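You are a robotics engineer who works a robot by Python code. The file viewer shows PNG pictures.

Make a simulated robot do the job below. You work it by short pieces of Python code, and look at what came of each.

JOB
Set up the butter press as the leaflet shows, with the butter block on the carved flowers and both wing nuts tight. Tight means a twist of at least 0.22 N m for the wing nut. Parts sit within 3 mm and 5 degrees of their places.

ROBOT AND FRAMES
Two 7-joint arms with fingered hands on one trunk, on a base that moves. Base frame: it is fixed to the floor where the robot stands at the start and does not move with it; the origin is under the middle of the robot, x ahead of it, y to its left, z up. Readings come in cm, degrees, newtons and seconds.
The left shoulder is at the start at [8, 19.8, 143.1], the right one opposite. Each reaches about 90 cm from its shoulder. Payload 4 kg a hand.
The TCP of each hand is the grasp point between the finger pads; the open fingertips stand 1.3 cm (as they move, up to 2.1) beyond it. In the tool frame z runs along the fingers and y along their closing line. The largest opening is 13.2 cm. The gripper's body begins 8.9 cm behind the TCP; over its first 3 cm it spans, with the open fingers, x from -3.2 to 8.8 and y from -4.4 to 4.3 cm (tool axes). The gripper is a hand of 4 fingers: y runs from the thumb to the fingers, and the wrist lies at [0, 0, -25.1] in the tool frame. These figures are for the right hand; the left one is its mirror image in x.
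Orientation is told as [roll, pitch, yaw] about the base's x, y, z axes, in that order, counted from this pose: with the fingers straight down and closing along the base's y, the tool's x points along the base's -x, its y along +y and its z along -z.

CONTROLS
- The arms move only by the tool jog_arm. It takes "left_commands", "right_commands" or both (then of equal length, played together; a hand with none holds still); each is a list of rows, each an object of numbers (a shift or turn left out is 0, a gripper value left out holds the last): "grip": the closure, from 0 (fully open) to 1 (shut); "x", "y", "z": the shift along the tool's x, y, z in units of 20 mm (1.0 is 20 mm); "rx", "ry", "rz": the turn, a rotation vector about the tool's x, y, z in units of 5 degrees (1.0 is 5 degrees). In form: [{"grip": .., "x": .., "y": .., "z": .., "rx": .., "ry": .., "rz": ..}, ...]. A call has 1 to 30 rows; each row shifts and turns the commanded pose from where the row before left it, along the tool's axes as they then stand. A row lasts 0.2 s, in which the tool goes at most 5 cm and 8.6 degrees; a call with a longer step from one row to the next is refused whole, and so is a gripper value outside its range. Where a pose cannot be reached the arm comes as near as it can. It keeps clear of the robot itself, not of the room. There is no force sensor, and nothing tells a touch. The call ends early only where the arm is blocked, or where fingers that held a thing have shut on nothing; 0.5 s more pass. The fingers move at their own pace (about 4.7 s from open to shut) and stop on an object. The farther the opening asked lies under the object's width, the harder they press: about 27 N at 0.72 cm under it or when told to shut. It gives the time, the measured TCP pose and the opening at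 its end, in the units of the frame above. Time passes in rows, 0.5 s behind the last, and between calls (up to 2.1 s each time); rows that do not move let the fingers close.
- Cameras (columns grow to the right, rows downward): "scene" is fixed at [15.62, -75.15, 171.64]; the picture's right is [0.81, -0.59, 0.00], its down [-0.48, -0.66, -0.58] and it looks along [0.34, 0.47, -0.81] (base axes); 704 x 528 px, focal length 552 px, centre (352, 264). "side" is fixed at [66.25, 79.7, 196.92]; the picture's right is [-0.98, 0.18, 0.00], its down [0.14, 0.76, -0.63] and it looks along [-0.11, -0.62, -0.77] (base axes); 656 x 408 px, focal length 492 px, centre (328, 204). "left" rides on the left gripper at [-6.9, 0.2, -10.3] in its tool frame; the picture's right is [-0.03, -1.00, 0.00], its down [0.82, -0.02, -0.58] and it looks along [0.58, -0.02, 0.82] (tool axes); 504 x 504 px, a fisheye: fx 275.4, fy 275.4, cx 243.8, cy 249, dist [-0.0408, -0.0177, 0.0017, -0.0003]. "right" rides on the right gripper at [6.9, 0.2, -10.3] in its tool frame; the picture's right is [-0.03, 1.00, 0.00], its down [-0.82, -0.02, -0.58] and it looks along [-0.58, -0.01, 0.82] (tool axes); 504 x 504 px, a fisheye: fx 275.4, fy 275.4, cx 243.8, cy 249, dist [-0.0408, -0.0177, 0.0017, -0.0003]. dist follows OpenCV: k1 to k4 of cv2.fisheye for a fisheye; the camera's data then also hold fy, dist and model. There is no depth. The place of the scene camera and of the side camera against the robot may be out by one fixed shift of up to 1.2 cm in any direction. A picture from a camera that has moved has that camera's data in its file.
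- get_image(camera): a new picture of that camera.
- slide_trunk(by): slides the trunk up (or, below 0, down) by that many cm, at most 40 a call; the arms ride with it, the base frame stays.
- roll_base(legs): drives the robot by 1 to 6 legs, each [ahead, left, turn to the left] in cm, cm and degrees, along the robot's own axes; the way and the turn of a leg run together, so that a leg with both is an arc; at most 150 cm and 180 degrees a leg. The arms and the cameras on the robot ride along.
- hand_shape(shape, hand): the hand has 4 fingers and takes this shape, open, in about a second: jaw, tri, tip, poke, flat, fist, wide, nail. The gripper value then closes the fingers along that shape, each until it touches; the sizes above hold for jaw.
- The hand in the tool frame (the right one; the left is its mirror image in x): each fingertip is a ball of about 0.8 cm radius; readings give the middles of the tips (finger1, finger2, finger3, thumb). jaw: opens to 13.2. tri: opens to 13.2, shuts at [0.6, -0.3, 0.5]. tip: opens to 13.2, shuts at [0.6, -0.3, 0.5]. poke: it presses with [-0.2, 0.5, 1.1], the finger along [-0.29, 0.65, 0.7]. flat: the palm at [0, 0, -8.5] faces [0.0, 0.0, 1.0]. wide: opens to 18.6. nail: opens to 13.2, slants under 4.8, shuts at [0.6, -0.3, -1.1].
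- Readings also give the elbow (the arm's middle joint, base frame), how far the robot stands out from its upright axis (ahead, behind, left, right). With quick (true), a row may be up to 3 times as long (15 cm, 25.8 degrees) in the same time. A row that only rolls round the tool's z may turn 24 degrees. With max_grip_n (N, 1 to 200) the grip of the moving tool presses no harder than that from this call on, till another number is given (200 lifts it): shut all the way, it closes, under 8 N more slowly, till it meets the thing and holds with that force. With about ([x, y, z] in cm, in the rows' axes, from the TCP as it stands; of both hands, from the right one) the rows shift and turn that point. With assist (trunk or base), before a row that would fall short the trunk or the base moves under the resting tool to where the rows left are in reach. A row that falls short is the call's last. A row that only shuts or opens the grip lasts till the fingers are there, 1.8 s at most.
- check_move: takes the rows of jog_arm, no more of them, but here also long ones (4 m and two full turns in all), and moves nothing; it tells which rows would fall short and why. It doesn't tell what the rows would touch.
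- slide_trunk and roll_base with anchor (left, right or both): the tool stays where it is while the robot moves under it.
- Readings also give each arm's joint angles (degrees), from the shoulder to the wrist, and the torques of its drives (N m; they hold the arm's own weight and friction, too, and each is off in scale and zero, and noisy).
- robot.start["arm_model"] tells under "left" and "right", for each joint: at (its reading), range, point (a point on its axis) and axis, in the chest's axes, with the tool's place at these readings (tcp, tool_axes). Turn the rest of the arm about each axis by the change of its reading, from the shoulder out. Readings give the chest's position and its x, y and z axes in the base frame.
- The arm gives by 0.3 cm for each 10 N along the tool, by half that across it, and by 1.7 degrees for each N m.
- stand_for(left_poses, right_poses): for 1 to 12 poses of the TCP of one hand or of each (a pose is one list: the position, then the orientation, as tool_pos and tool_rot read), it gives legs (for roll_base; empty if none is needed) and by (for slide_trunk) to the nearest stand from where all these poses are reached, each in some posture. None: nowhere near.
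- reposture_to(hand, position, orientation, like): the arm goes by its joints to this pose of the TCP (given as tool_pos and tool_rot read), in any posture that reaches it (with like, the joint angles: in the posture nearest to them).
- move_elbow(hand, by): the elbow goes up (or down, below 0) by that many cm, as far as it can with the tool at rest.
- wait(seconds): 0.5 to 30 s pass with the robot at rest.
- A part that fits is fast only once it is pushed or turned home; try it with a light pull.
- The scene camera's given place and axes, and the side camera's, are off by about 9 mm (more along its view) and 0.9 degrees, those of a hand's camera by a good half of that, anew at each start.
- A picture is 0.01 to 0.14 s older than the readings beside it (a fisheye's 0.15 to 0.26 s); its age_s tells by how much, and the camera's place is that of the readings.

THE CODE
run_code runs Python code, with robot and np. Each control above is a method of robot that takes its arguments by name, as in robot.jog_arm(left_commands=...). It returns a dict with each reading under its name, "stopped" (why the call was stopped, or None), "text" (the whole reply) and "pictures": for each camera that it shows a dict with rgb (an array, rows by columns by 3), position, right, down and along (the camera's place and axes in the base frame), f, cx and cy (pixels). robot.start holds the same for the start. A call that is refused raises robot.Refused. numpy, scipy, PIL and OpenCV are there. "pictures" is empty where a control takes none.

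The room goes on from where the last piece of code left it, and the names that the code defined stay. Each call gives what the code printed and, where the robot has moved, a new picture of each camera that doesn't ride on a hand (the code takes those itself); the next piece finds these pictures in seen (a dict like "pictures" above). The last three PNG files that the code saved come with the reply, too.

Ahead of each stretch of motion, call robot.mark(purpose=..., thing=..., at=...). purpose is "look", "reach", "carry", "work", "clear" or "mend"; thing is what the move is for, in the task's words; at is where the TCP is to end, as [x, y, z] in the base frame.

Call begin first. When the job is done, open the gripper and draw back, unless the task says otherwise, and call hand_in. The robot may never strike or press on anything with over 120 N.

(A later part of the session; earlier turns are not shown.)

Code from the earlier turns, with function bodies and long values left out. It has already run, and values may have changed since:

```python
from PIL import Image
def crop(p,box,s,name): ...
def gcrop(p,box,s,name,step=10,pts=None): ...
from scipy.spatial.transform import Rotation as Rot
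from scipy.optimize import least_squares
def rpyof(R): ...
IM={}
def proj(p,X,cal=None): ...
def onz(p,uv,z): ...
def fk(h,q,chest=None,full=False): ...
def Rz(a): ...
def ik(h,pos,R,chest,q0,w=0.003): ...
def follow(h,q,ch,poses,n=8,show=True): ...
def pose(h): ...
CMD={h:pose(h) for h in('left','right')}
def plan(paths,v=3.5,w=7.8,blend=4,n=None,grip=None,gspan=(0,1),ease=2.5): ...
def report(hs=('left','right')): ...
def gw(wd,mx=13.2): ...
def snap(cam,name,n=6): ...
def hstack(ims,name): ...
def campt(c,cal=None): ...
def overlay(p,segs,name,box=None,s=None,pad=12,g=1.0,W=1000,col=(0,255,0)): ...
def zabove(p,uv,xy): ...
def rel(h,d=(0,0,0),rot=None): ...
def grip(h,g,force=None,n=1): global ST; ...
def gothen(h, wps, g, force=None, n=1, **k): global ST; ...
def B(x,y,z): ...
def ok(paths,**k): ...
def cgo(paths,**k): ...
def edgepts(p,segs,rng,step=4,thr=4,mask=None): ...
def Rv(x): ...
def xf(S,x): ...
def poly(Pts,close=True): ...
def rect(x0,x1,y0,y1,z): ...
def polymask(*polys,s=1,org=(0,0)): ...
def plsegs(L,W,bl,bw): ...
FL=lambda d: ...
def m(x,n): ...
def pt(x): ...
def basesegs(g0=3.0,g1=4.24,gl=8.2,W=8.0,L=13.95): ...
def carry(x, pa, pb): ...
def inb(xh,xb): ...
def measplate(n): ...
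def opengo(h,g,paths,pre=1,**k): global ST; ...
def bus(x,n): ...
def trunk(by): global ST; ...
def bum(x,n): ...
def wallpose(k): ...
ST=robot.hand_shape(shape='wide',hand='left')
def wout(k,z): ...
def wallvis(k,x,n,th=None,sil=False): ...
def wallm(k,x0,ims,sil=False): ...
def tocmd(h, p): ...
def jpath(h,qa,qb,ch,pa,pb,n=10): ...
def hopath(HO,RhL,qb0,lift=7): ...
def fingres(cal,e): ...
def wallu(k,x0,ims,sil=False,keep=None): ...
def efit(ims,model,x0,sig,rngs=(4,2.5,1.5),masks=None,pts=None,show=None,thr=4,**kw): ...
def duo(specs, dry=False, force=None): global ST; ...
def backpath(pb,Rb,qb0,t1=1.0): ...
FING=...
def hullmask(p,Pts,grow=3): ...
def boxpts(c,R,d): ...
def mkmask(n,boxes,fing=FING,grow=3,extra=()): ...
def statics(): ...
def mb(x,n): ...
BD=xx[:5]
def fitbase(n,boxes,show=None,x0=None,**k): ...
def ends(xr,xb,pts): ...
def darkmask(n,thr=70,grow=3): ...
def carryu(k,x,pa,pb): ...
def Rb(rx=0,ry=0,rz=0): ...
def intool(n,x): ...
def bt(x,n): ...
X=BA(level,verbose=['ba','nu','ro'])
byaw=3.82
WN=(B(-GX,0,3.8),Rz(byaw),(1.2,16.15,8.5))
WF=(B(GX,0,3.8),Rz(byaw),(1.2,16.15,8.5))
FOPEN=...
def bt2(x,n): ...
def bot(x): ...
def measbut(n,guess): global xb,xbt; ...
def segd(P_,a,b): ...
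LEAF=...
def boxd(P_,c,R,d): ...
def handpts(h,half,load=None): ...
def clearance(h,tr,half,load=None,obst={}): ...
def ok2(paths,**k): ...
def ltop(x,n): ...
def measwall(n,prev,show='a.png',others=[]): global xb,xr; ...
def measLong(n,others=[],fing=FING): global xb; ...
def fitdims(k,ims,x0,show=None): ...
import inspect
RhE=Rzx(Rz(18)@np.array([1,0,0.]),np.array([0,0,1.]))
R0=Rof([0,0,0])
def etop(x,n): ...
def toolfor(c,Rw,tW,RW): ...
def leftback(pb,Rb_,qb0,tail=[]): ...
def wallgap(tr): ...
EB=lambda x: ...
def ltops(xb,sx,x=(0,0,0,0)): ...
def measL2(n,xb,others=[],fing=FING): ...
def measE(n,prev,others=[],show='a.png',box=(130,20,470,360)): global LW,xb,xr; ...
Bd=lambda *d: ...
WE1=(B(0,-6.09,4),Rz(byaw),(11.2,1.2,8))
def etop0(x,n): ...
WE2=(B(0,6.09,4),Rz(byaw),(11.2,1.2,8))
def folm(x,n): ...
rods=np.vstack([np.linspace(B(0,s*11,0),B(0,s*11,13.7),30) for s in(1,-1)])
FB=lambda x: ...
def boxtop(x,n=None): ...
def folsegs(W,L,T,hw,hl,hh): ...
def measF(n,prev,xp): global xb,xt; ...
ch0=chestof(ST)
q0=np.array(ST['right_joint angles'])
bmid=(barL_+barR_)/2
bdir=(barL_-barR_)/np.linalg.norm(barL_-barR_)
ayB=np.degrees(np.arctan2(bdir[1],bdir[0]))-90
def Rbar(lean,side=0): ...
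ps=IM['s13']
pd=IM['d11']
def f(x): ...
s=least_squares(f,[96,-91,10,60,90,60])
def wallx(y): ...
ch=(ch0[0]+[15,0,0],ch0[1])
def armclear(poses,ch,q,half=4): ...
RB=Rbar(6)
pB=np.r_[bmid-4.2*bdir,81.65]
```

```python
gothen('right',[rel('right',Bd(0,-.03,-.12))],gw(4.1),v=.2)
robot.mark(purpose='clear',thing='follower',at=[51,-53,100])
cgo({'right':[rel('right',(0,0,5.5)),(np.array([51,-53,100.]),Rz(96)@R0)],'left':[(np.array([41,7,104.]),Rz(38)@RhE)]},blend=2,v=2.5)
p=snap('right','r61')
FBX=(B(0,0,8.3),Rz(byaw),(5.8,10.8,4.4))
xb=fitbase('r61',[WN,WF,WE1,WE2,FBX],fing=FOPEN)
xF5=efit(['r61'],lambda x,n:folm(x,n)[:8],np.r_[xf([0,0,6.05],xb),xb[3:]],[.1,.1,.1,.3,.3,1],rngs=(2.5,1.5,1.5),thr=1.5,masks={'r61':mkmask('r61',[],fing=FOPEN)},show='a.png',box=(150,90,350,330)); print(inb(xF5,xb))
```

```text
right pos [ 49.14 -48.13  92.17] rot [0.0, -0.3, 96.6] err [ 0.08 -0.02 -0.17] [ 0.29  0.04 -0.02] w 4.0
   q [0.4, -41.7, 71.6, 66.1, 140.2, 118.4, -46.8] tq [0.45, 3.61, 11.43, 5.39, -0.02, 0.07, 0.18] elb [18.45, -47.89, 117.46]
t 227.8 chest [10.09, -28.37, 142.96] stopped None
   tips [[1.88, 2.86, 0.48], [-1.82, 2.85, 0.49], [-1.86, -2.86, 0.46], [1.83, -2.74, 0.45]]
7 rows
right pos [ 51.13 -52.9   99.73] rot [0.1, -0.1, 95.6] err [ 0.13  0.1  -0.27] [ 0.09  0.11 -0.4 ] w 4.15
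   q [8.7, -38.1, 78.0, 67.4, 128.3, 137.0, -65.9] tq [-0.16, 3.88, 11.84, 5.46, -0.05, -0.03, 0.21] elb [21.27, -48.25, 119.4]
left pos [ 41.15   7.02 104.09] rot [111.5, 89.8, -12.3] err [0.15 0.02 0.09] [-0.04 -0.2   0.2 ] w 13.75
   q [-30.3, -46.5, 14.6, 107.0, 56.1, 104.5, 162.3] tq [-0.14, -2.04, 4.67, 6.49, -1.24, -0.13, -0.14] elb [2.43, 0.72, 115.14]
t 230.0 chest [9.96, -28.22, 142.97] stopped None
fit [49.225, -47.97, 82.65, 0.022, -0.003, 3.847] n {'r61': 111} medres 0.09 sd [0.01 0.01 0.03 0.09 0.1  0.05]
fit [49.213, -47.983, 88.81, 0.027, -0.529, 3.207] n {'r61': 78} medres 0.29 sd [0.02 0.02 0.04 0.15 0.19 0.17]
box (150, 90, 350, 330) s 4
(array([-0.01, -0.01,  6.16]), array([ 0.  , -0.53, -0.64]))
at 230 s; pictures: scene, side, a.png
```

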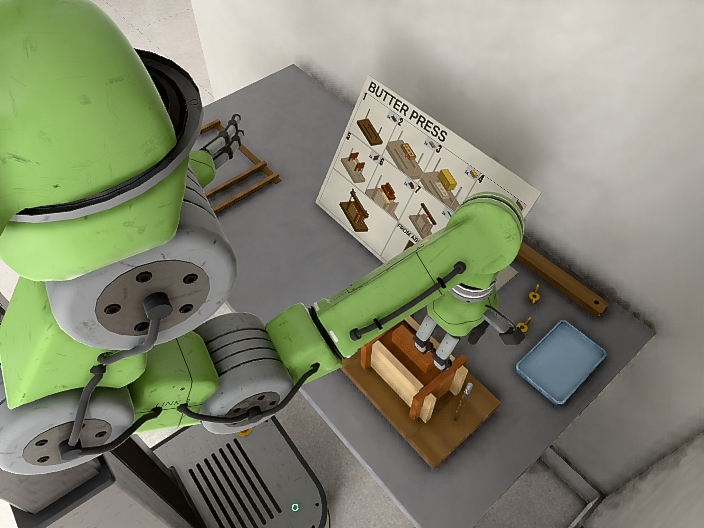

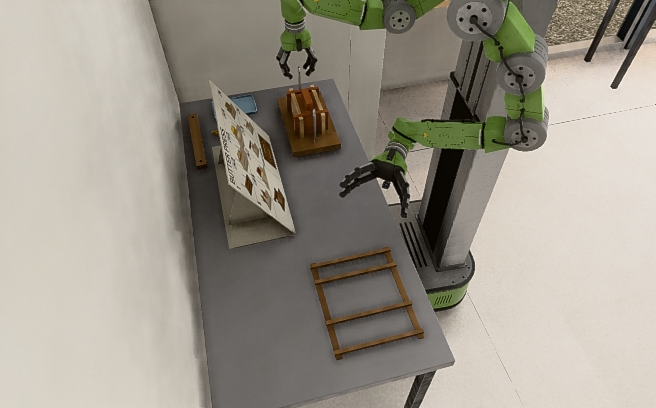

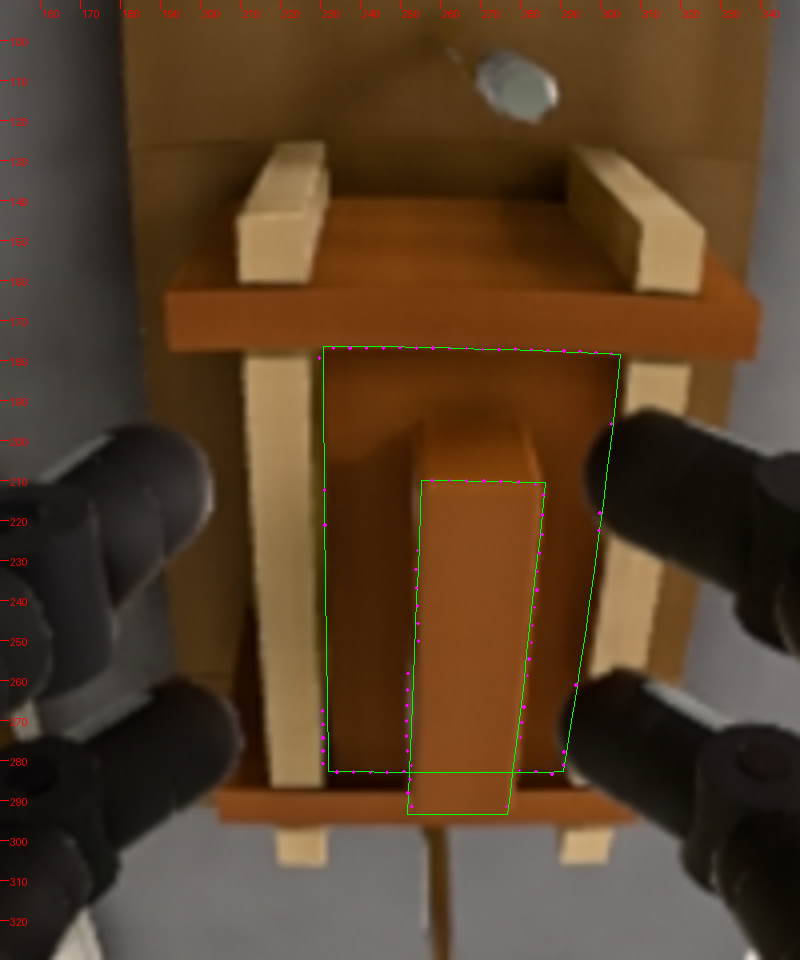

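```python
robot.mark(purpose='reach',thing='bar',at=[87.4,-51.2,81.6])
ST=robot.roll_base(legs=[[15,0,0]]); print(ST['stopped'],ST['robot x, y, heading'])
old={h:CMD[h] for h in CMD}
for h in CMD: CMD[h]=pose(h)
report()
p=snap('right','r62'); Image.fromarray(p['rgb']).resize((1008,1008),Image.LANCZOS).save('a.png')
xb=fitbase('r62',[WN,WF,WE1,WE2,FBX],fing=FOPEN,show='b.png')
```

```text
None [25.25, -28.37, 0.2]
left pos [ 56.42   7.04 104.01] rot [111.5, 89.7, -12.5] err [0. 0. 0.] [0. 0. 0.] w 13.75
   q [-30.4, -45.7, 13.2, 107.9, 56.0, 104.7, 162.0] tq [0.36, -3.31, 4.06, 6.54, -1.21, -0.04, -0.16] elb [17.6, 0.42, 115.43]
right pos [ 66.32 -52.94  99.61] rot [0.2, 0.0, 95.6] err [0. 0. 0.] [0. 0. 0.] w 4.15
   q [8.6, -35.1, 72.5, 71.8, 125.4, 140.9, -68.7] tq [0.09, 4.38, 11.76, 5.34, 0.02, 0.09, 0.24] elb [36.57, -48.28, 117.89]
t 233.0 chest [25.38, -28.21, 143.05] stopped None
fit [49.131, -47.816, 82.715, 0.014, -0.007, 3.724] n {'r62': 70} medres 0.11 sd [0.02 0.01 0.05 0.09 0.09 0.08]
box (295, 74, 462, 309) s 4
at 233 s; pictures: scene, side, a.png, b.png
```

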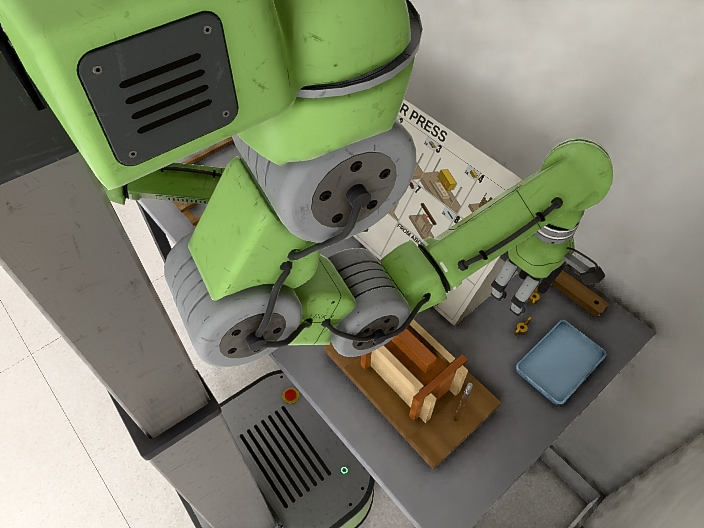

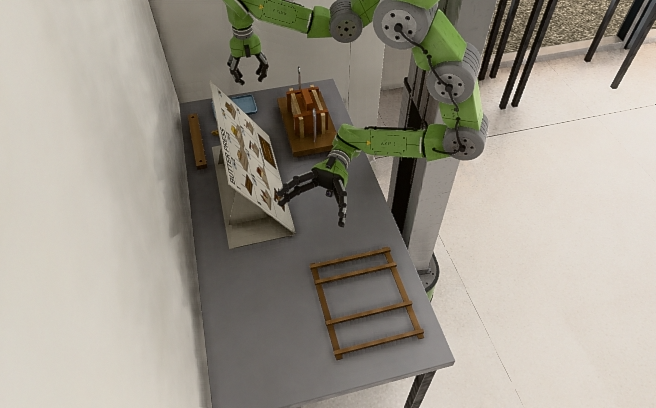

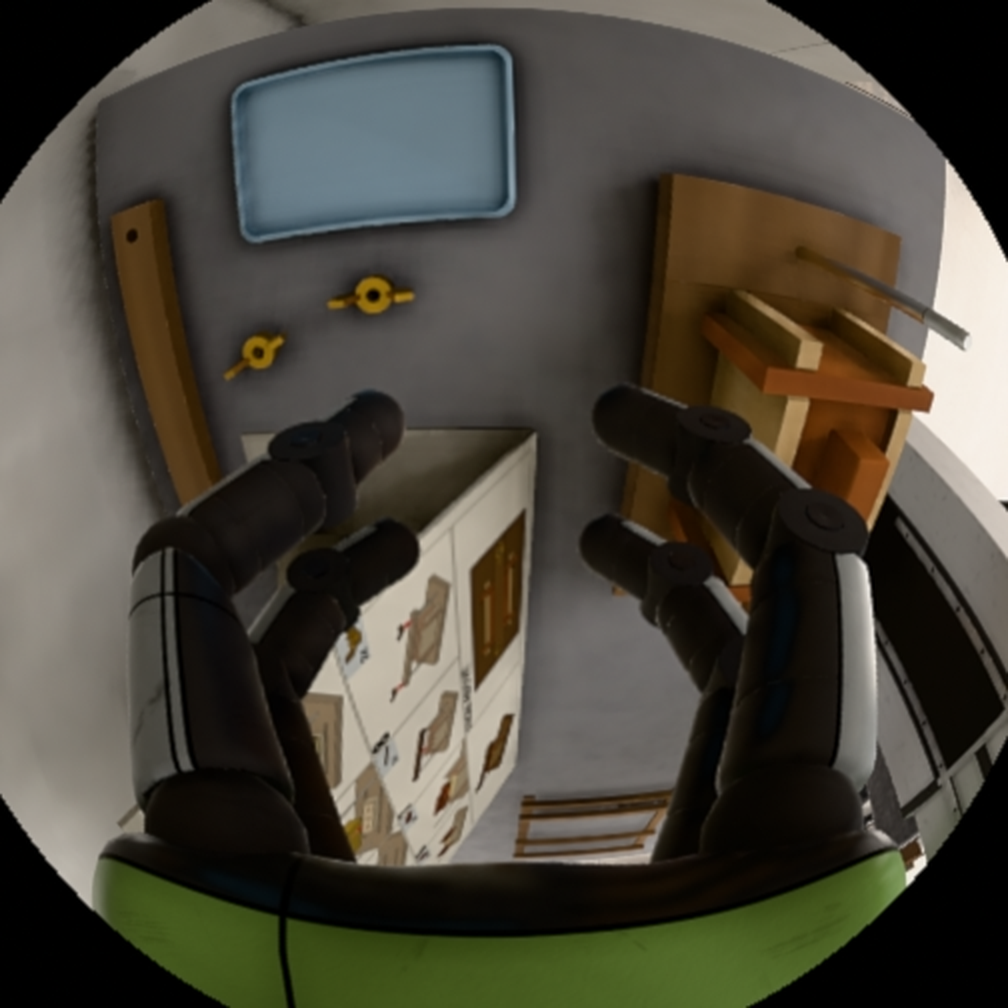

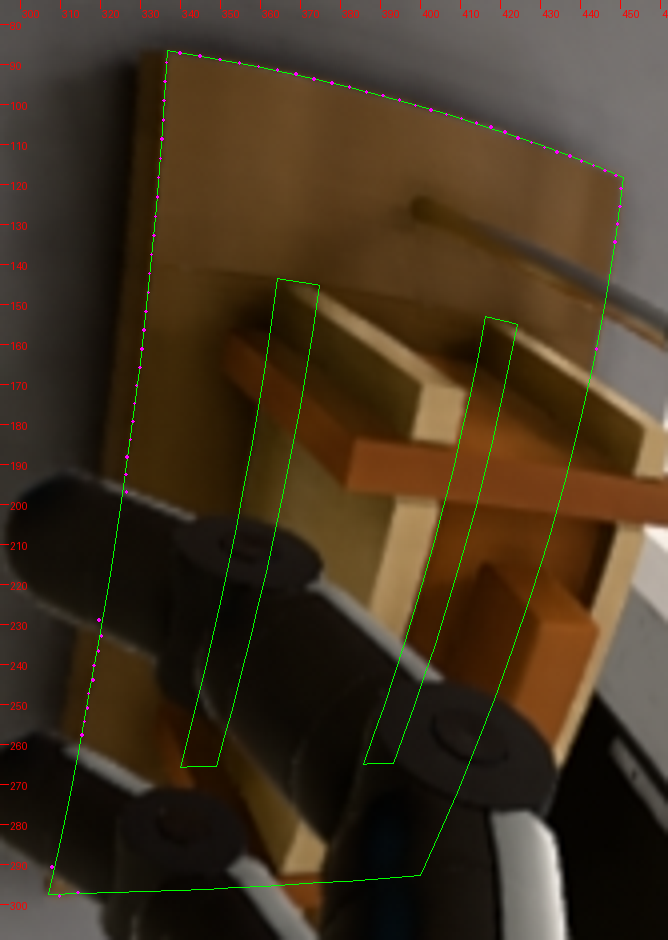

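```python
pH=pB-RB[:,2]*4.3+[-.25,0,0]
wr=[(np.array([80,-54,93.]),RB),(pH+[-.6,-.3,2.5],RB),(pH,RB)]
cgo({'right':wr},blend=3,v=2.5)
p=snap('right','r63'); Image.fromarray(p['rgb']).resize((1008,1008),Image.LANCZOS).save('a.png')
```

```text
13 rows
right pos [ 86.59 -51.16  85.96] rot [-6.0, 0.1, 96.1] err [-0.1   0.1   0.03] [-0.1  -0.01  0.18] w 4.13
   q [4.1, 22.6, 22.7, 37.9, 153.6, 92.1, -37.7] tq [0.52, 14.27, 12.24, 5.31, 0.0, 0.03, 0.17] elb [53.87, -49.33, 118.3]
t 236.6 chest [25.33, -28.21, 143.05] stopped None
at 237 s; pictures: scene, side, a.png
```

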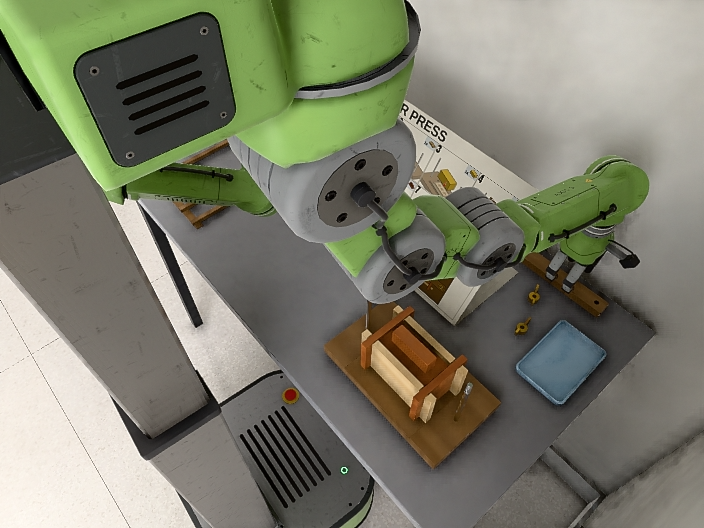

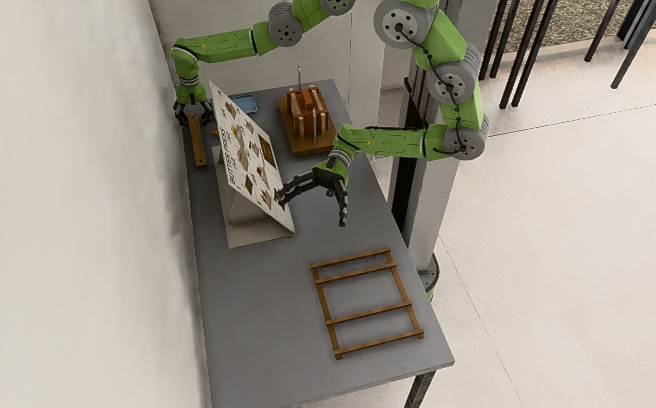

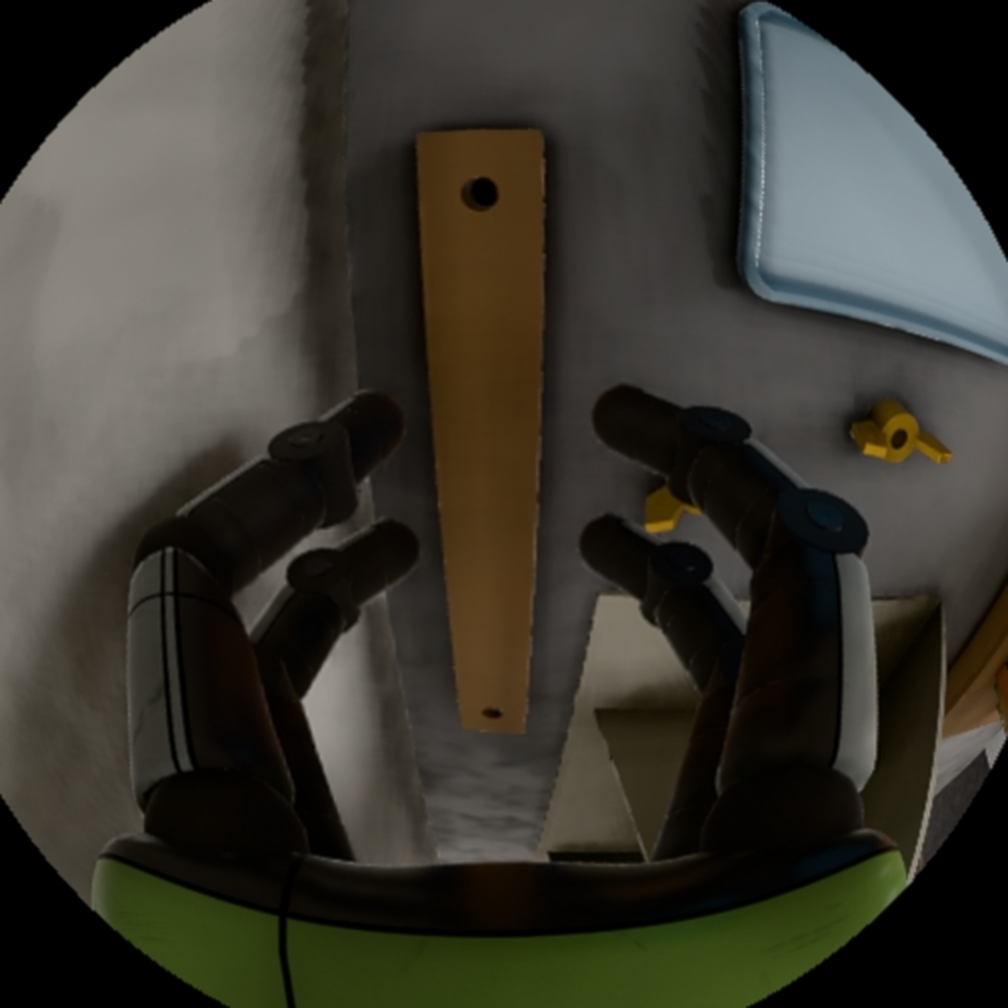

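```python
def circ(c,r,n=12):
    a=np.linspace(0,2*np.pi,n+1); P_=np.c_[c[0]+r*np.cos(a),c[1]+r*np.sin(a),np.full(n+1,c[2])]; return [(P_[i],P_[i+1]) for i in range(n)]
def barm(x,n):
    W,L,r=(x[6:9] if len(x)>6 else BRD[:3])
    return xf(np.array(rect(-W/2,W/2,-L/2,L/2,0)+circ((0,-11,0),r,8)+circ((0,11,0),r,6)),x)
x0=np.r_[bmid,81.66,0,0,ayB,3.3,25.4,.5]
xB=efit(['r63'],barm,x0,[.3,.3,.3,.2,.2,1,.3,.5,.1],rngs=(6,4,2.5,1.5),show='a.png',thr=2)
print(intool('r63',xB))
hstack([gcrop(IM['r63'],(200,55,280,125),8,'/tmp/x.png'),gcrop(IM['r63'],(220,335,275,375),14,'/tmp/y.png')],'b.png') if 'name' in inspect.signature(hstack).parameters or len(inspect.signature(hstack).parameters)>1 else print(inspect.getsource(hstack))
def barside(x,n):
    W,L=xB[6:8]; T=x[6]
    return xf(np.array(rect(-W/2,W/2,-L/2,2,0)+circ((0,-11,0),xB[8],6)+[((-W/2,-L/2,-T),(-W/2,2,-T))]),x)
xs=efit(['r62'],barside,np.r_[xB[:6],1.7],[.2,.2,.1,.1,.1,.5,.3],rngs=(4,2.5,1.5),show='c.png',thr=2,masks={'r62':mkmask('r62',[],fing=FOPEN)})
```

```text
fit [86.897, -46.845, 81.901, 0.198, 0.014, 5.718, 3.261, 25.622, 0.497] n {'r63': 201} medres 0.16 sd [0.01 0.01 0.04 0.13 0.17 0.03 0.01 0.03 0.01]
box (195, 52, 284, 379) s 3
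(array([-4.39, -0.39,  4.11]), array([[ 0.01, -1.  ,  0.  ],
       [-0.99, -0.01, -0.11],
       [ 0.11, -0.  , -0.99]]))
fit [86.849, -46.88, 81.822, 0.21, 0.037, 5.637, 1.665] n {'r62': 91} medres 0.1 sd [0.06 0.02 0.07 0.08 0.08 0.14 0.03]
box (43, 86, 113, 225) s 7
at 237 s; pictures: y.png, b.png, c.png
```

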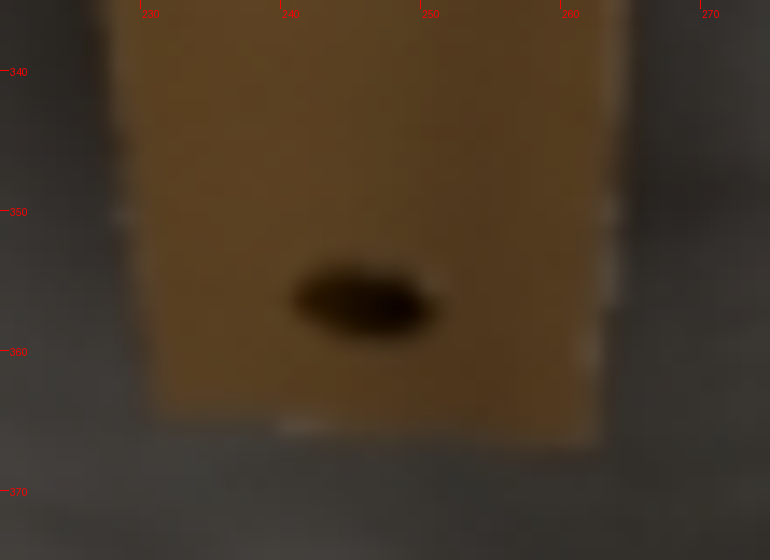

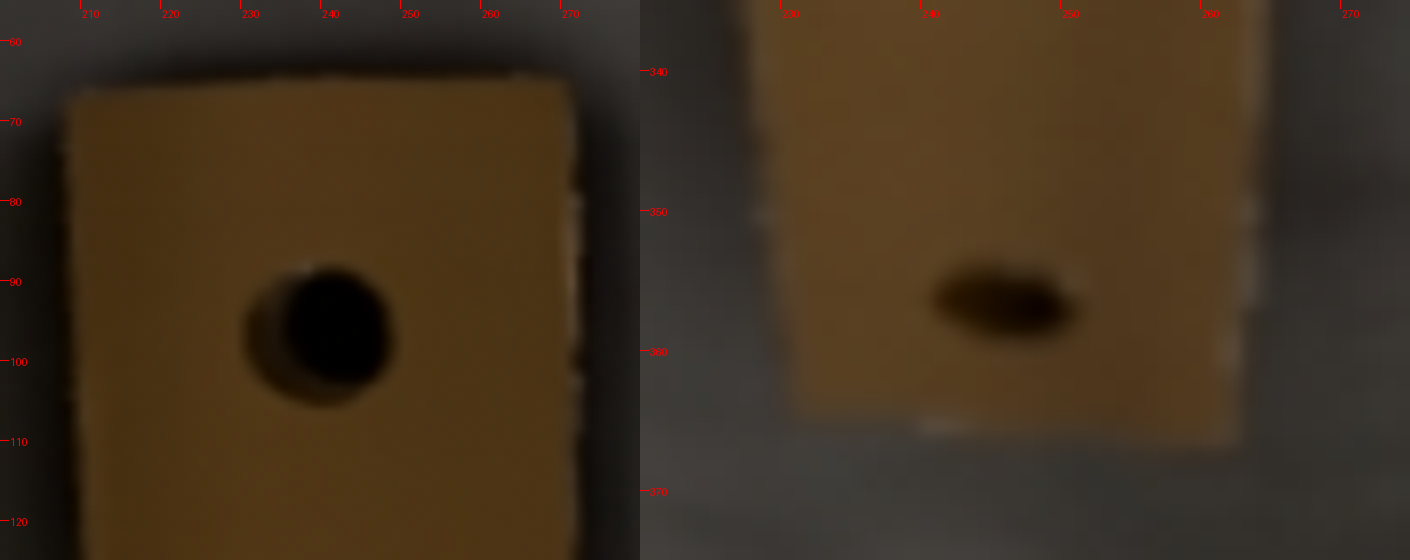

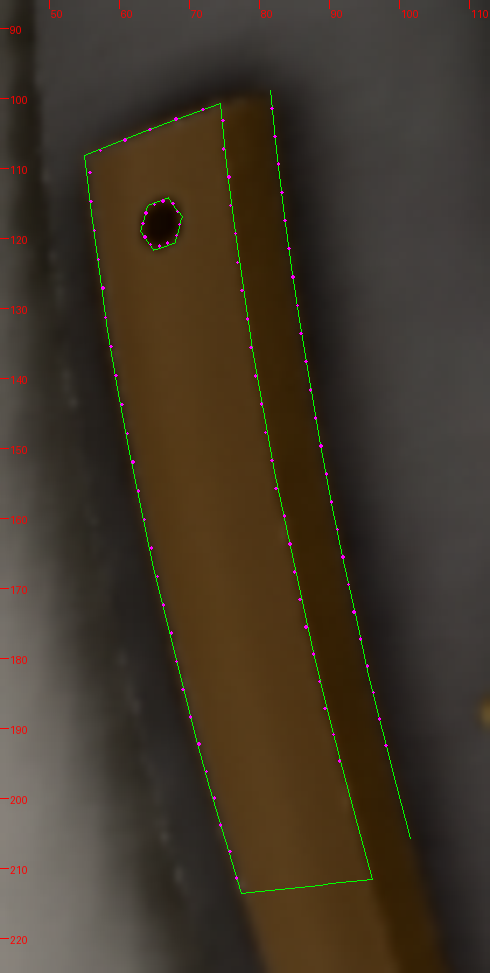

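```python
BRD=xB[6:9].copy()
d1=CMD['right'][1]@np.array([0,-.33,2.2]); d2=CMD['right'][1]@np.array([0,-.33,4.2])
assert ok({'right':[rel('right',d1,Rz(-.3)),rel('right',d2,Rz(-.3))]},v=1.0,blend=.5)
gothen('right',[rel('right',d1,Rz(-.3)),rel('right',d2,Rz(-.3))],1.0,force=22,v=1.0,blend=.5)
p=snap('right','r64')
xB2=efit(['r64'],barm,xB[:6],[.3,.3,.2,.5,2,2],rngs=(8,5,2.5,1.5),show='a.png',thr=2,box=(130,40,370,440))
print(intool('r64',xB2)); crop(seen['side'],(140,20,280,180),6,'b.png');
```

```text
right pos [ 87.48 -51.29  81.74] rot [-5.8, 0.1, 95.7] err [ 0.03 -0.11 -0.04] [-0.12  0.19  0.08] w 2.7
   q [3.9, 33.6, 10.2, 29.0, 158.6, 79.0, -32.3] tq [0.16, 15.84, 11.79, 4.92, 0.03, -0.08, 0.24] elb [56.48, -49.56, 119.6]
t 239.5 chest [25.36, -28.21, 143.05] stopped None
   tips [[1.85, 2.15, 0.51], [-1.73, 2.1, 0.5], [-1.83, -2.16, 0.53], [1.8, -2.01, 0.48]]
fit [87.077, -46.938, 81.685, 0.296, 2.279, 5.452] n {'r64': 221} medres 0.14 sd [0.   0.   0.02 0.08 0.71 0.02]
box (130, 40, 370, 440) s 3
(array([-4.35, -0.07,  0.15]), array([[ 0.  , -1.  ,  0.01],
       [-0.99, -0.  , -0.14],
       [ 0.14, -0.01, -0.99]]))
at 240 s; pictures: scene, side, a.png, b.png
```

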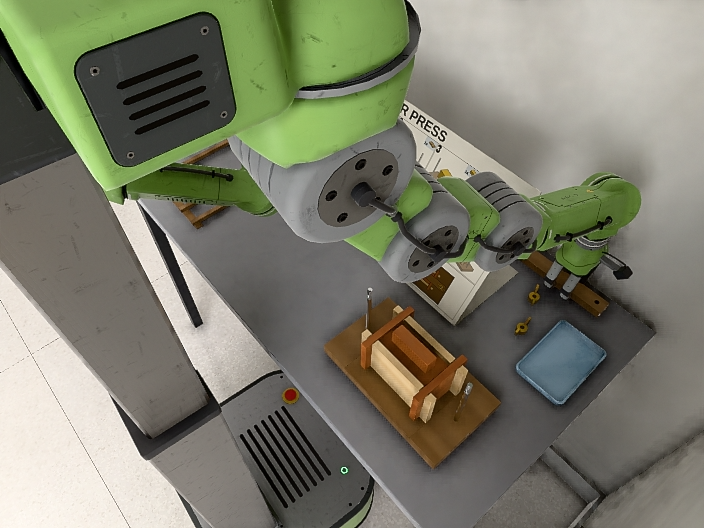

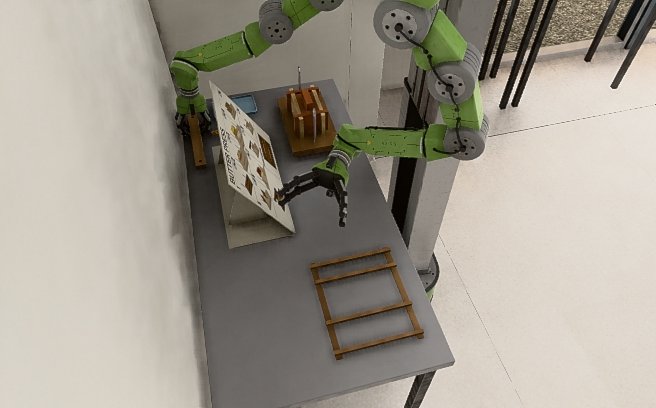

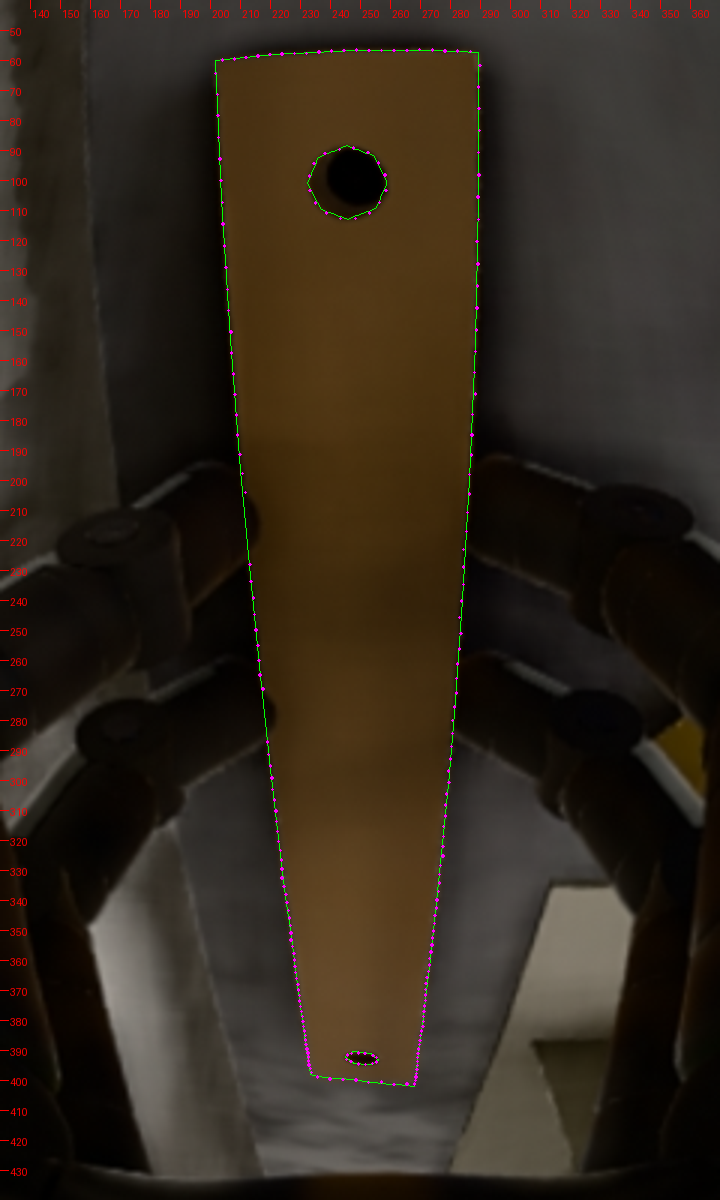

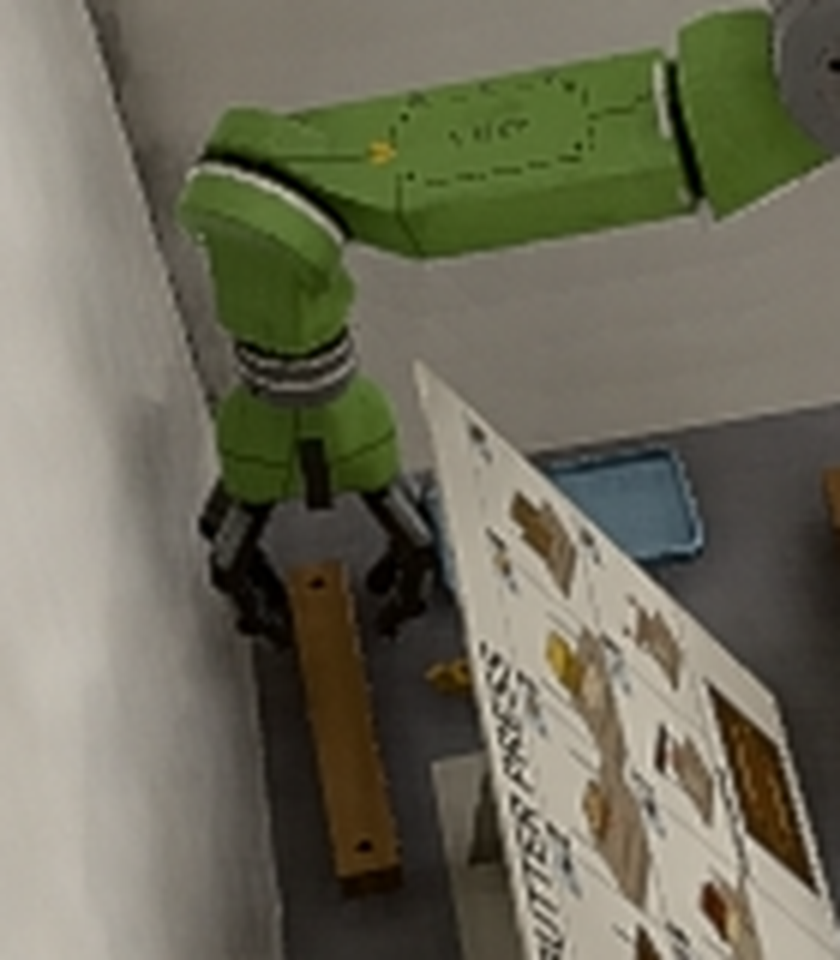

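```python
robot.mark(purpose='carry',thing='bar',at=[49.5,-52.3,95.1])
cgo({'right':[rel('right',(0,0,1.2)),rel('right',(0,-2,2.6))]},v=.8,blend=.6)
p=snap('right','r65')
def barm(x,n):
    W,L,r=BRD
    return xf(np.array(rect(-W/2,W/2,-L/2,L/2,0)+circ((0,-11,0),r,8)+circ((0,11,0),r,6)),x)
xB3=efit(['r65'],barm,carry(xB2,'r64','r65'),[.3,.3,.2,2,4,2],rngs=(8,5,2.5,1.5),show='a.png',thr=2,box=(130,40,370,440))
def relrot(n,x): return np.degrees(Rot.from_matrix(intool(n,x)[1]@(Rz(90)@R0)).as_rotvec())
print(intool('r64',xB2)[0],relrot('r64',xB2),intool('r65',xB3)[0],relrot('r65',xB3),ST['right_fingertips'])
Image.fromarray(p['rgb']).resize((1008,1008),Image.LANCZOS).save('b.png')
```

```text
7 rows
right pos [ 87.62 -53.09  84.49] rot [-5.9, 0.1, 95.7] err [0.17 0.09 0.11] [-0.11  0.09  0.08] w 2.7
   q [6.0, 28.9, 16.6, 33.0, 156.0, 86.2, -37.0] tq [0.76, 15.07, 12.79, 5.37, -0.01, 0.07, 0.18] elb [55.6, -50.31, 119.12]
t 241.4 chest [25.35, -28.21, 143.05] stopped None
fit [87.061, -48.878, 84.348, 0.192, 4.47, 5.354] n {'r65': 219} medres 0.21 sd [0.   0.01 0.02 0.09 0.82 0.02]
box (130, 40, 370, 440) s 3
[-4.35 -0.07  0.15] [-8.19 -0.5   0.18] [-4.36 -0.05  0.11] [-10.44  -0.37   0.32] [[1.85, 2.15, 0.51], [-1.73, 2.1, 0.5], [-1.83, -2.11, 0.36], [1.8, -2.01, 0.48]]
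at 241 s; pictures: scene, side, a.png, b.png
```

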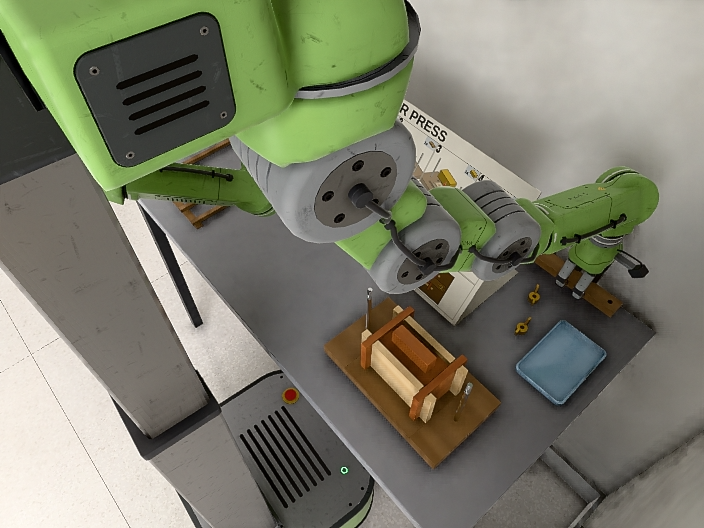

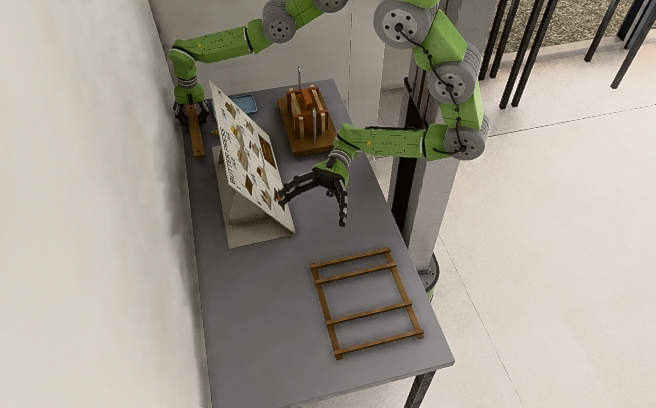

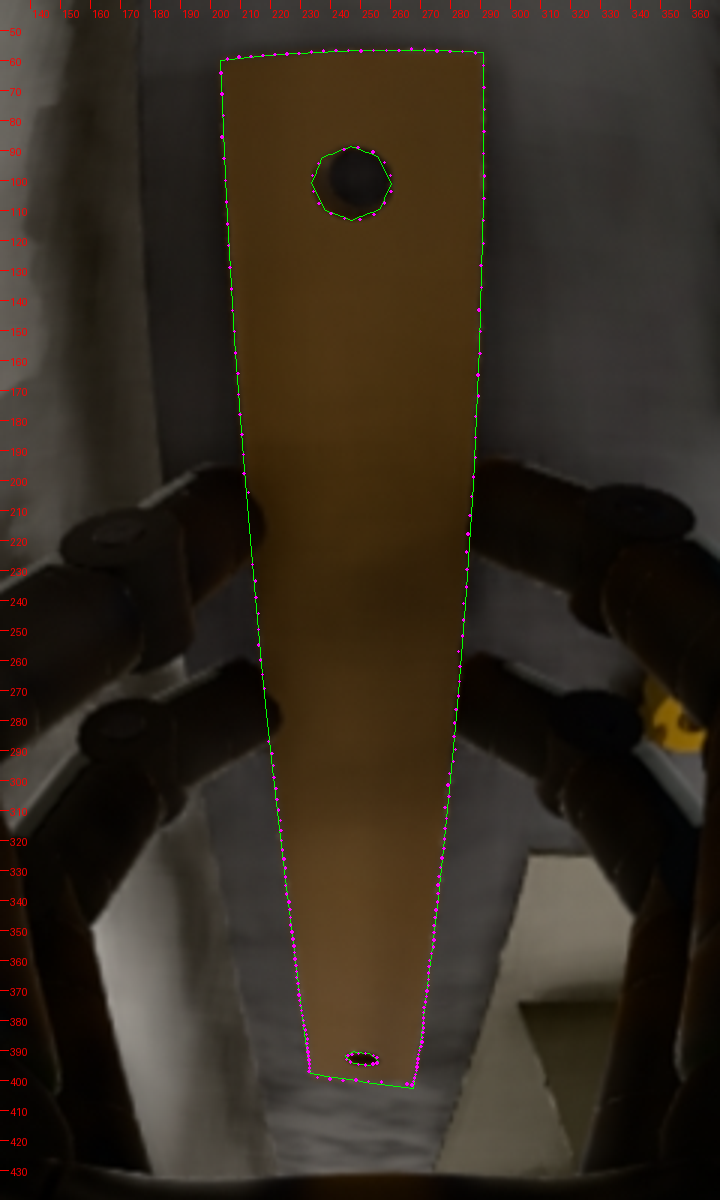

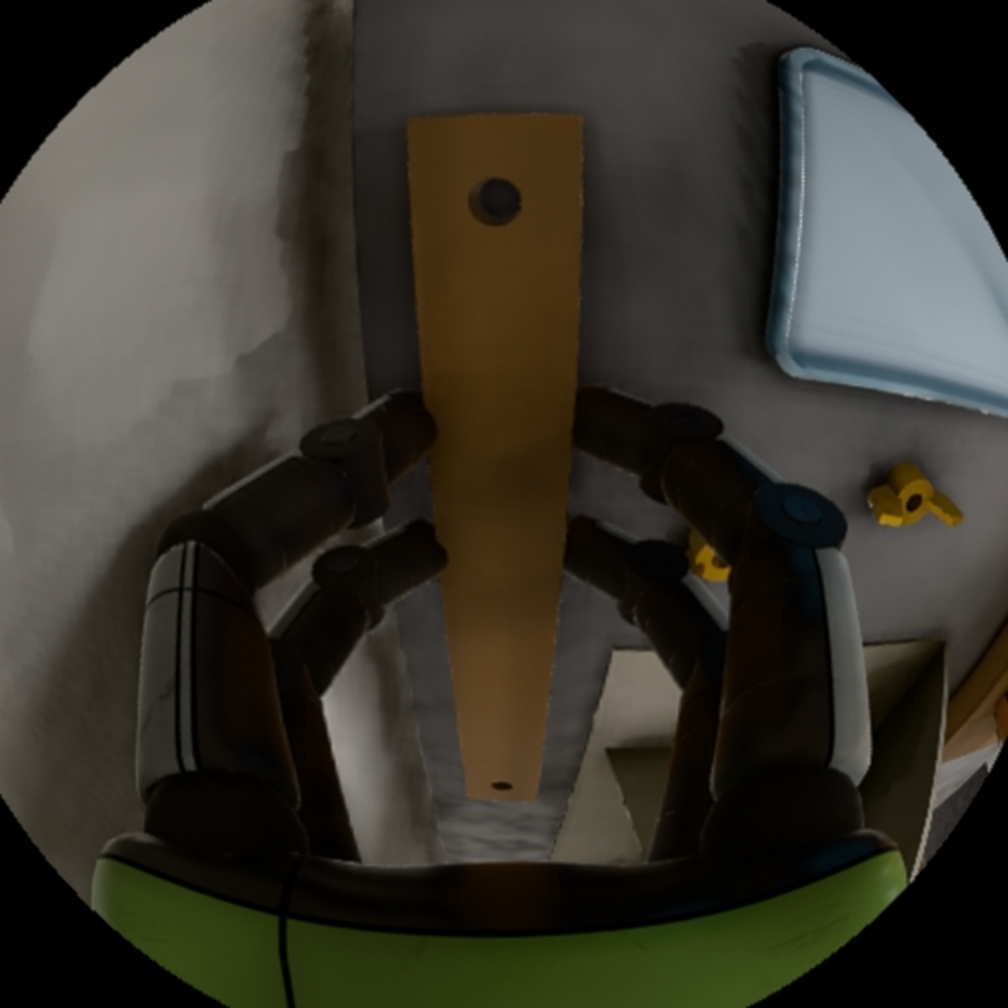

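```python
p=snap('right','r66',10)
xB4=efit(['r66'],barm,xB3,[.3,.3,.2,2,6,2],rngs=(3,2.5,1.5),thr=2); print(intool('r66',xB4)[0],relrot('r66',xB4))
def gain(n,g): return np.clip(IM[n]['rgb'].astype(float)*g,0,255).astype(np.uint8)
hstack([gcrop(gain(n,2.5),(222,78,272,122),8,'/tmp/x.jpg') for n in('r63','r64','r66')],'a.png')
hstack([gcrop(gain(n,2),(225,y0,275,y0+30),8,'/tmp/x.jpg') for n,y0 in(('r63',345),('r64',380),('r66',380))],'b.png')
hstack([gcrop(gain(n,2.5),(160,170,340,320),4,'/tmp/x.jpg') for n in('r64','r66')],'c.png')
```

```text
fit [87.062, -48.877, 84.356, 0.163, 4.734, 5.35] n {'r66': 219} medres 0.21 sd [0.   0.01 0.02 0.09 0.81 0.02]
[-4.36 -0.05  0.1 ] [-10.71  -0.34   0.33]
at 241 s; pictures: a.png, b.png, c.png
```

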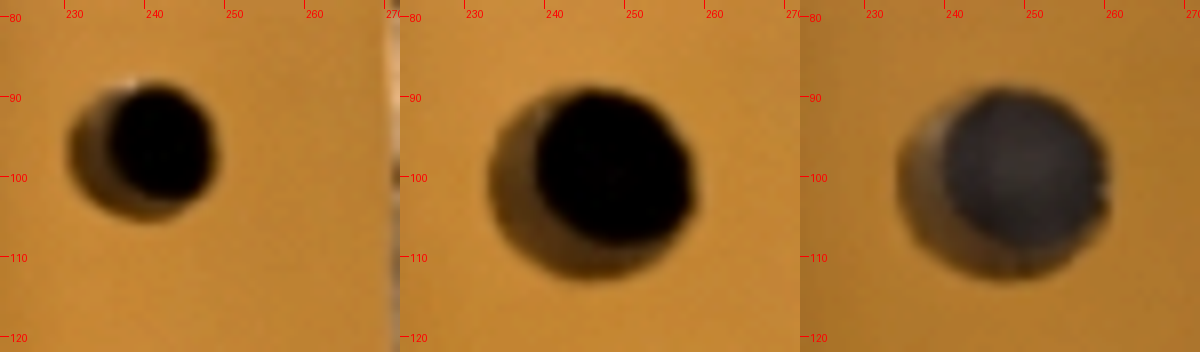

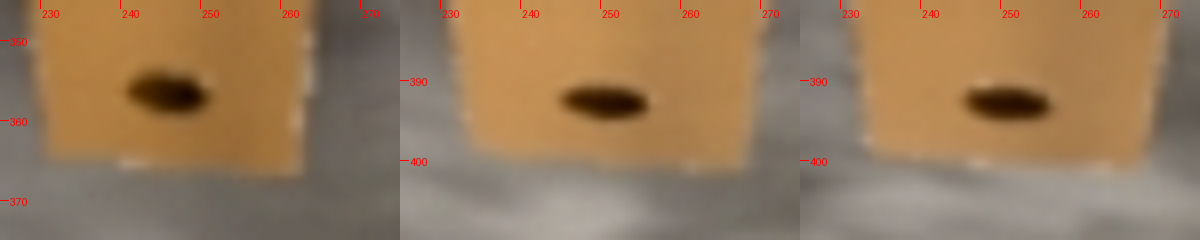

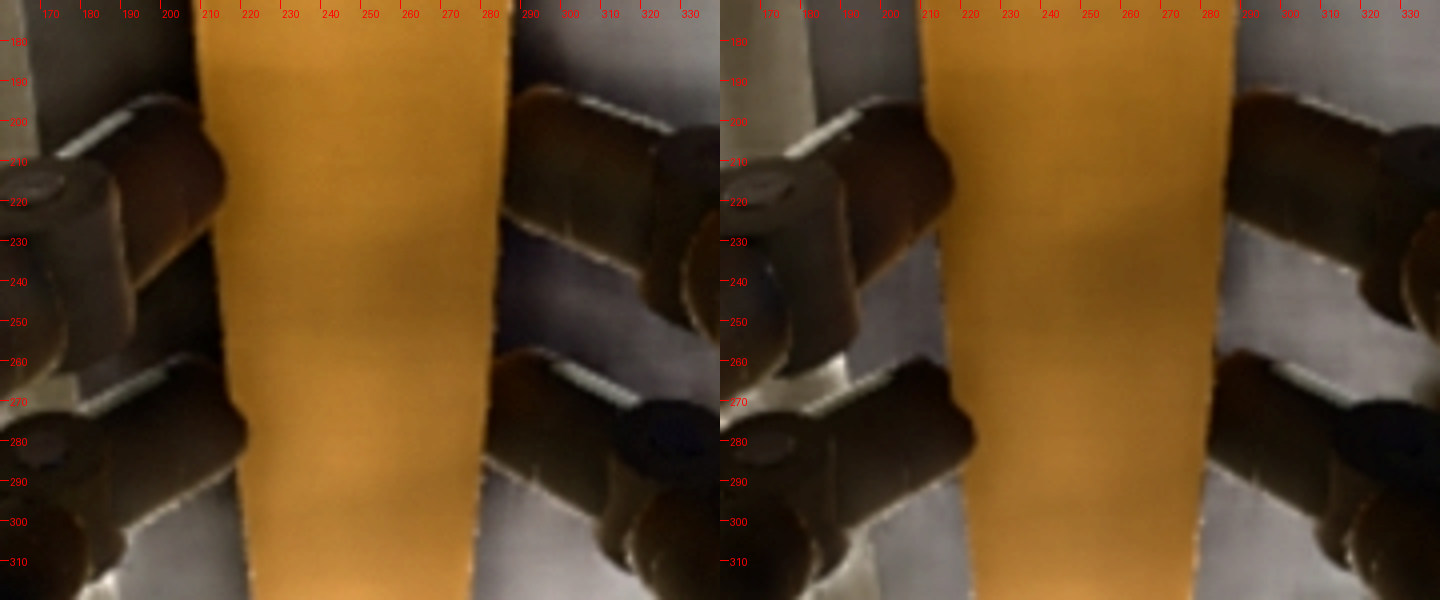

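```python
x0=xB3.copy(); x0[4]=0
xB3=efit(['r66'],barm,x0,[.3,.3,.2,1,.01,1],rngs=(3,2.5,1.5),thr=2)
tB,RBo=intool('r66',xB3); print(tB,relrot('r66',xB3))
hov=toolfor(B(-.1,0,16.2),Rz(byaw+.1),tB,RBo); print(hov[0],rpyof(hov[1]))
R1=CMD['right'][1]
wr=[(np.array([86,-62.5,88.5]),R1),(np.array([79,-66,94]),R1),(np.array([66,-65,100.5]),hov[1]),(hov[0]+[1,-1,2.5],hov[1]),hov]
kw=dict(blend=3.5,v=2.6)
rows,traj=plan({'right':wr},**kw)
BB=lambda a:(a[0]+a[1]@(tB+[0,0,.9]),a[1]@RBo,(3.3,25.7,1.8))
gl=min(boxd(LEAF,*BB(a)).min() for a in traj['right']); gr=[round(float(boxd(rods,*BB(a)).min()),1) for a in traj['right'][-9:]]; print(gl,gr); clearance('right',traj['right'],3); assert gl>2.5
cgo({'right':wr},**kw)
def measB(n,prev,xp,show='a.png'):
    global xb,xt
    p=snap('right',n,8)
    x=efit([n],barm,carry(xp,prev,n),[.2,.2,.2,1,.01,1],rngs=(3,2,1.5),thr=2)
    BX=(xf([0,0,-.88],x),Rv(x[3:6]),(3.3,25.7,1.8))
    xb=fitbase(n,[WN,WF,WE1,WE2,FBX,BX],fing=list(FING)+list(FOPEN))
    xt=efit([n],boxtop,xb,[.15,.15,.1,.1,.1,.4],rngs=(2.5,1.5,1.5),masks={n:mkmask(n,[FBX,BX],fing=list(FING)+list(FOPEN))})
    print('in tool',intool(n,x)[0],relrot(n,x),'vs base',inb(x,xb))
    H=[(0,-11,-1.2),(0,11,-1.2),(0,-11,0),(0,11,0)]
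    print(ends(x,xb,H)); print(ends(x,xt,H[:2]))
    overlay(p,np.vstack([xf(basesegs(*BD),xb)[8:],barm(x,0),xf(np.array(circ((0,-11,13.75),.4)+circ((0,11,13.75),.4)),xb)]),show,box=(140,20,360,420),s=3)
    return x
xB5=measB('r67','r66',xB3)
gcrop(gain('r67',1.5),(222,78,272,122),14,'b.png');
```

```text
fit [87.05, -48.894, 84.276, 0.47, 0.0, 5.371] n {'r66': 219} medres 0.22 sd [0.   0.01 0.01 0.07 0.01 0.02]
[-4.34 -0.03  0.18] [-5.97 -0.64  0.32]
[ 49.36 -52.28  99.18] [-5.97  0.65 94.21]
3.9775594914134307 [10.9, 9.1, 7.3, 5.6, 4.1, 3.2, 2.4, 1.2, 0.7]
{'rodL': 12.6, 'rodR': 3.3, 'leaf': 8.7, 'zmin': 83.0}
right hand would fall short: row 22, 23, 24 (row 22: the arm would meet the robot's body; short by 1.5 cm and 0.0 degrees; no clear posture reaches the last pose from here; it does with the base 7.1 cm ahead and 7.1 to the left; it does with the tool turned by [-10.0, -11.0, -1.0] degrees about the base axes; with assist the robot looks for a place from which the rows are in reach)
right fingertips at the last pose, as now bent (base frame): [[47.4, -54.2, 98.5], [47.1, -50.6, 98.5], [51.3, -50.3, 99.0], [51.5, -53.9, 98.9]]
Traceback (most recent call last):
  File "code124", line 11, in <module>
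    cgo({'right':wr},**kw)
    ~~~^^^^^^^^^^^^^^^^^^^
  File "code22", line 12, in cgo
    if not ok(paths,**k): raise RuntimeError('not in reach')
                          ^^^^^^^^^^^^^^^^^^^^^^^^^^^^^^^^^^
RuntimeError: not in reach
at 241 s; pictures: scene, side
```

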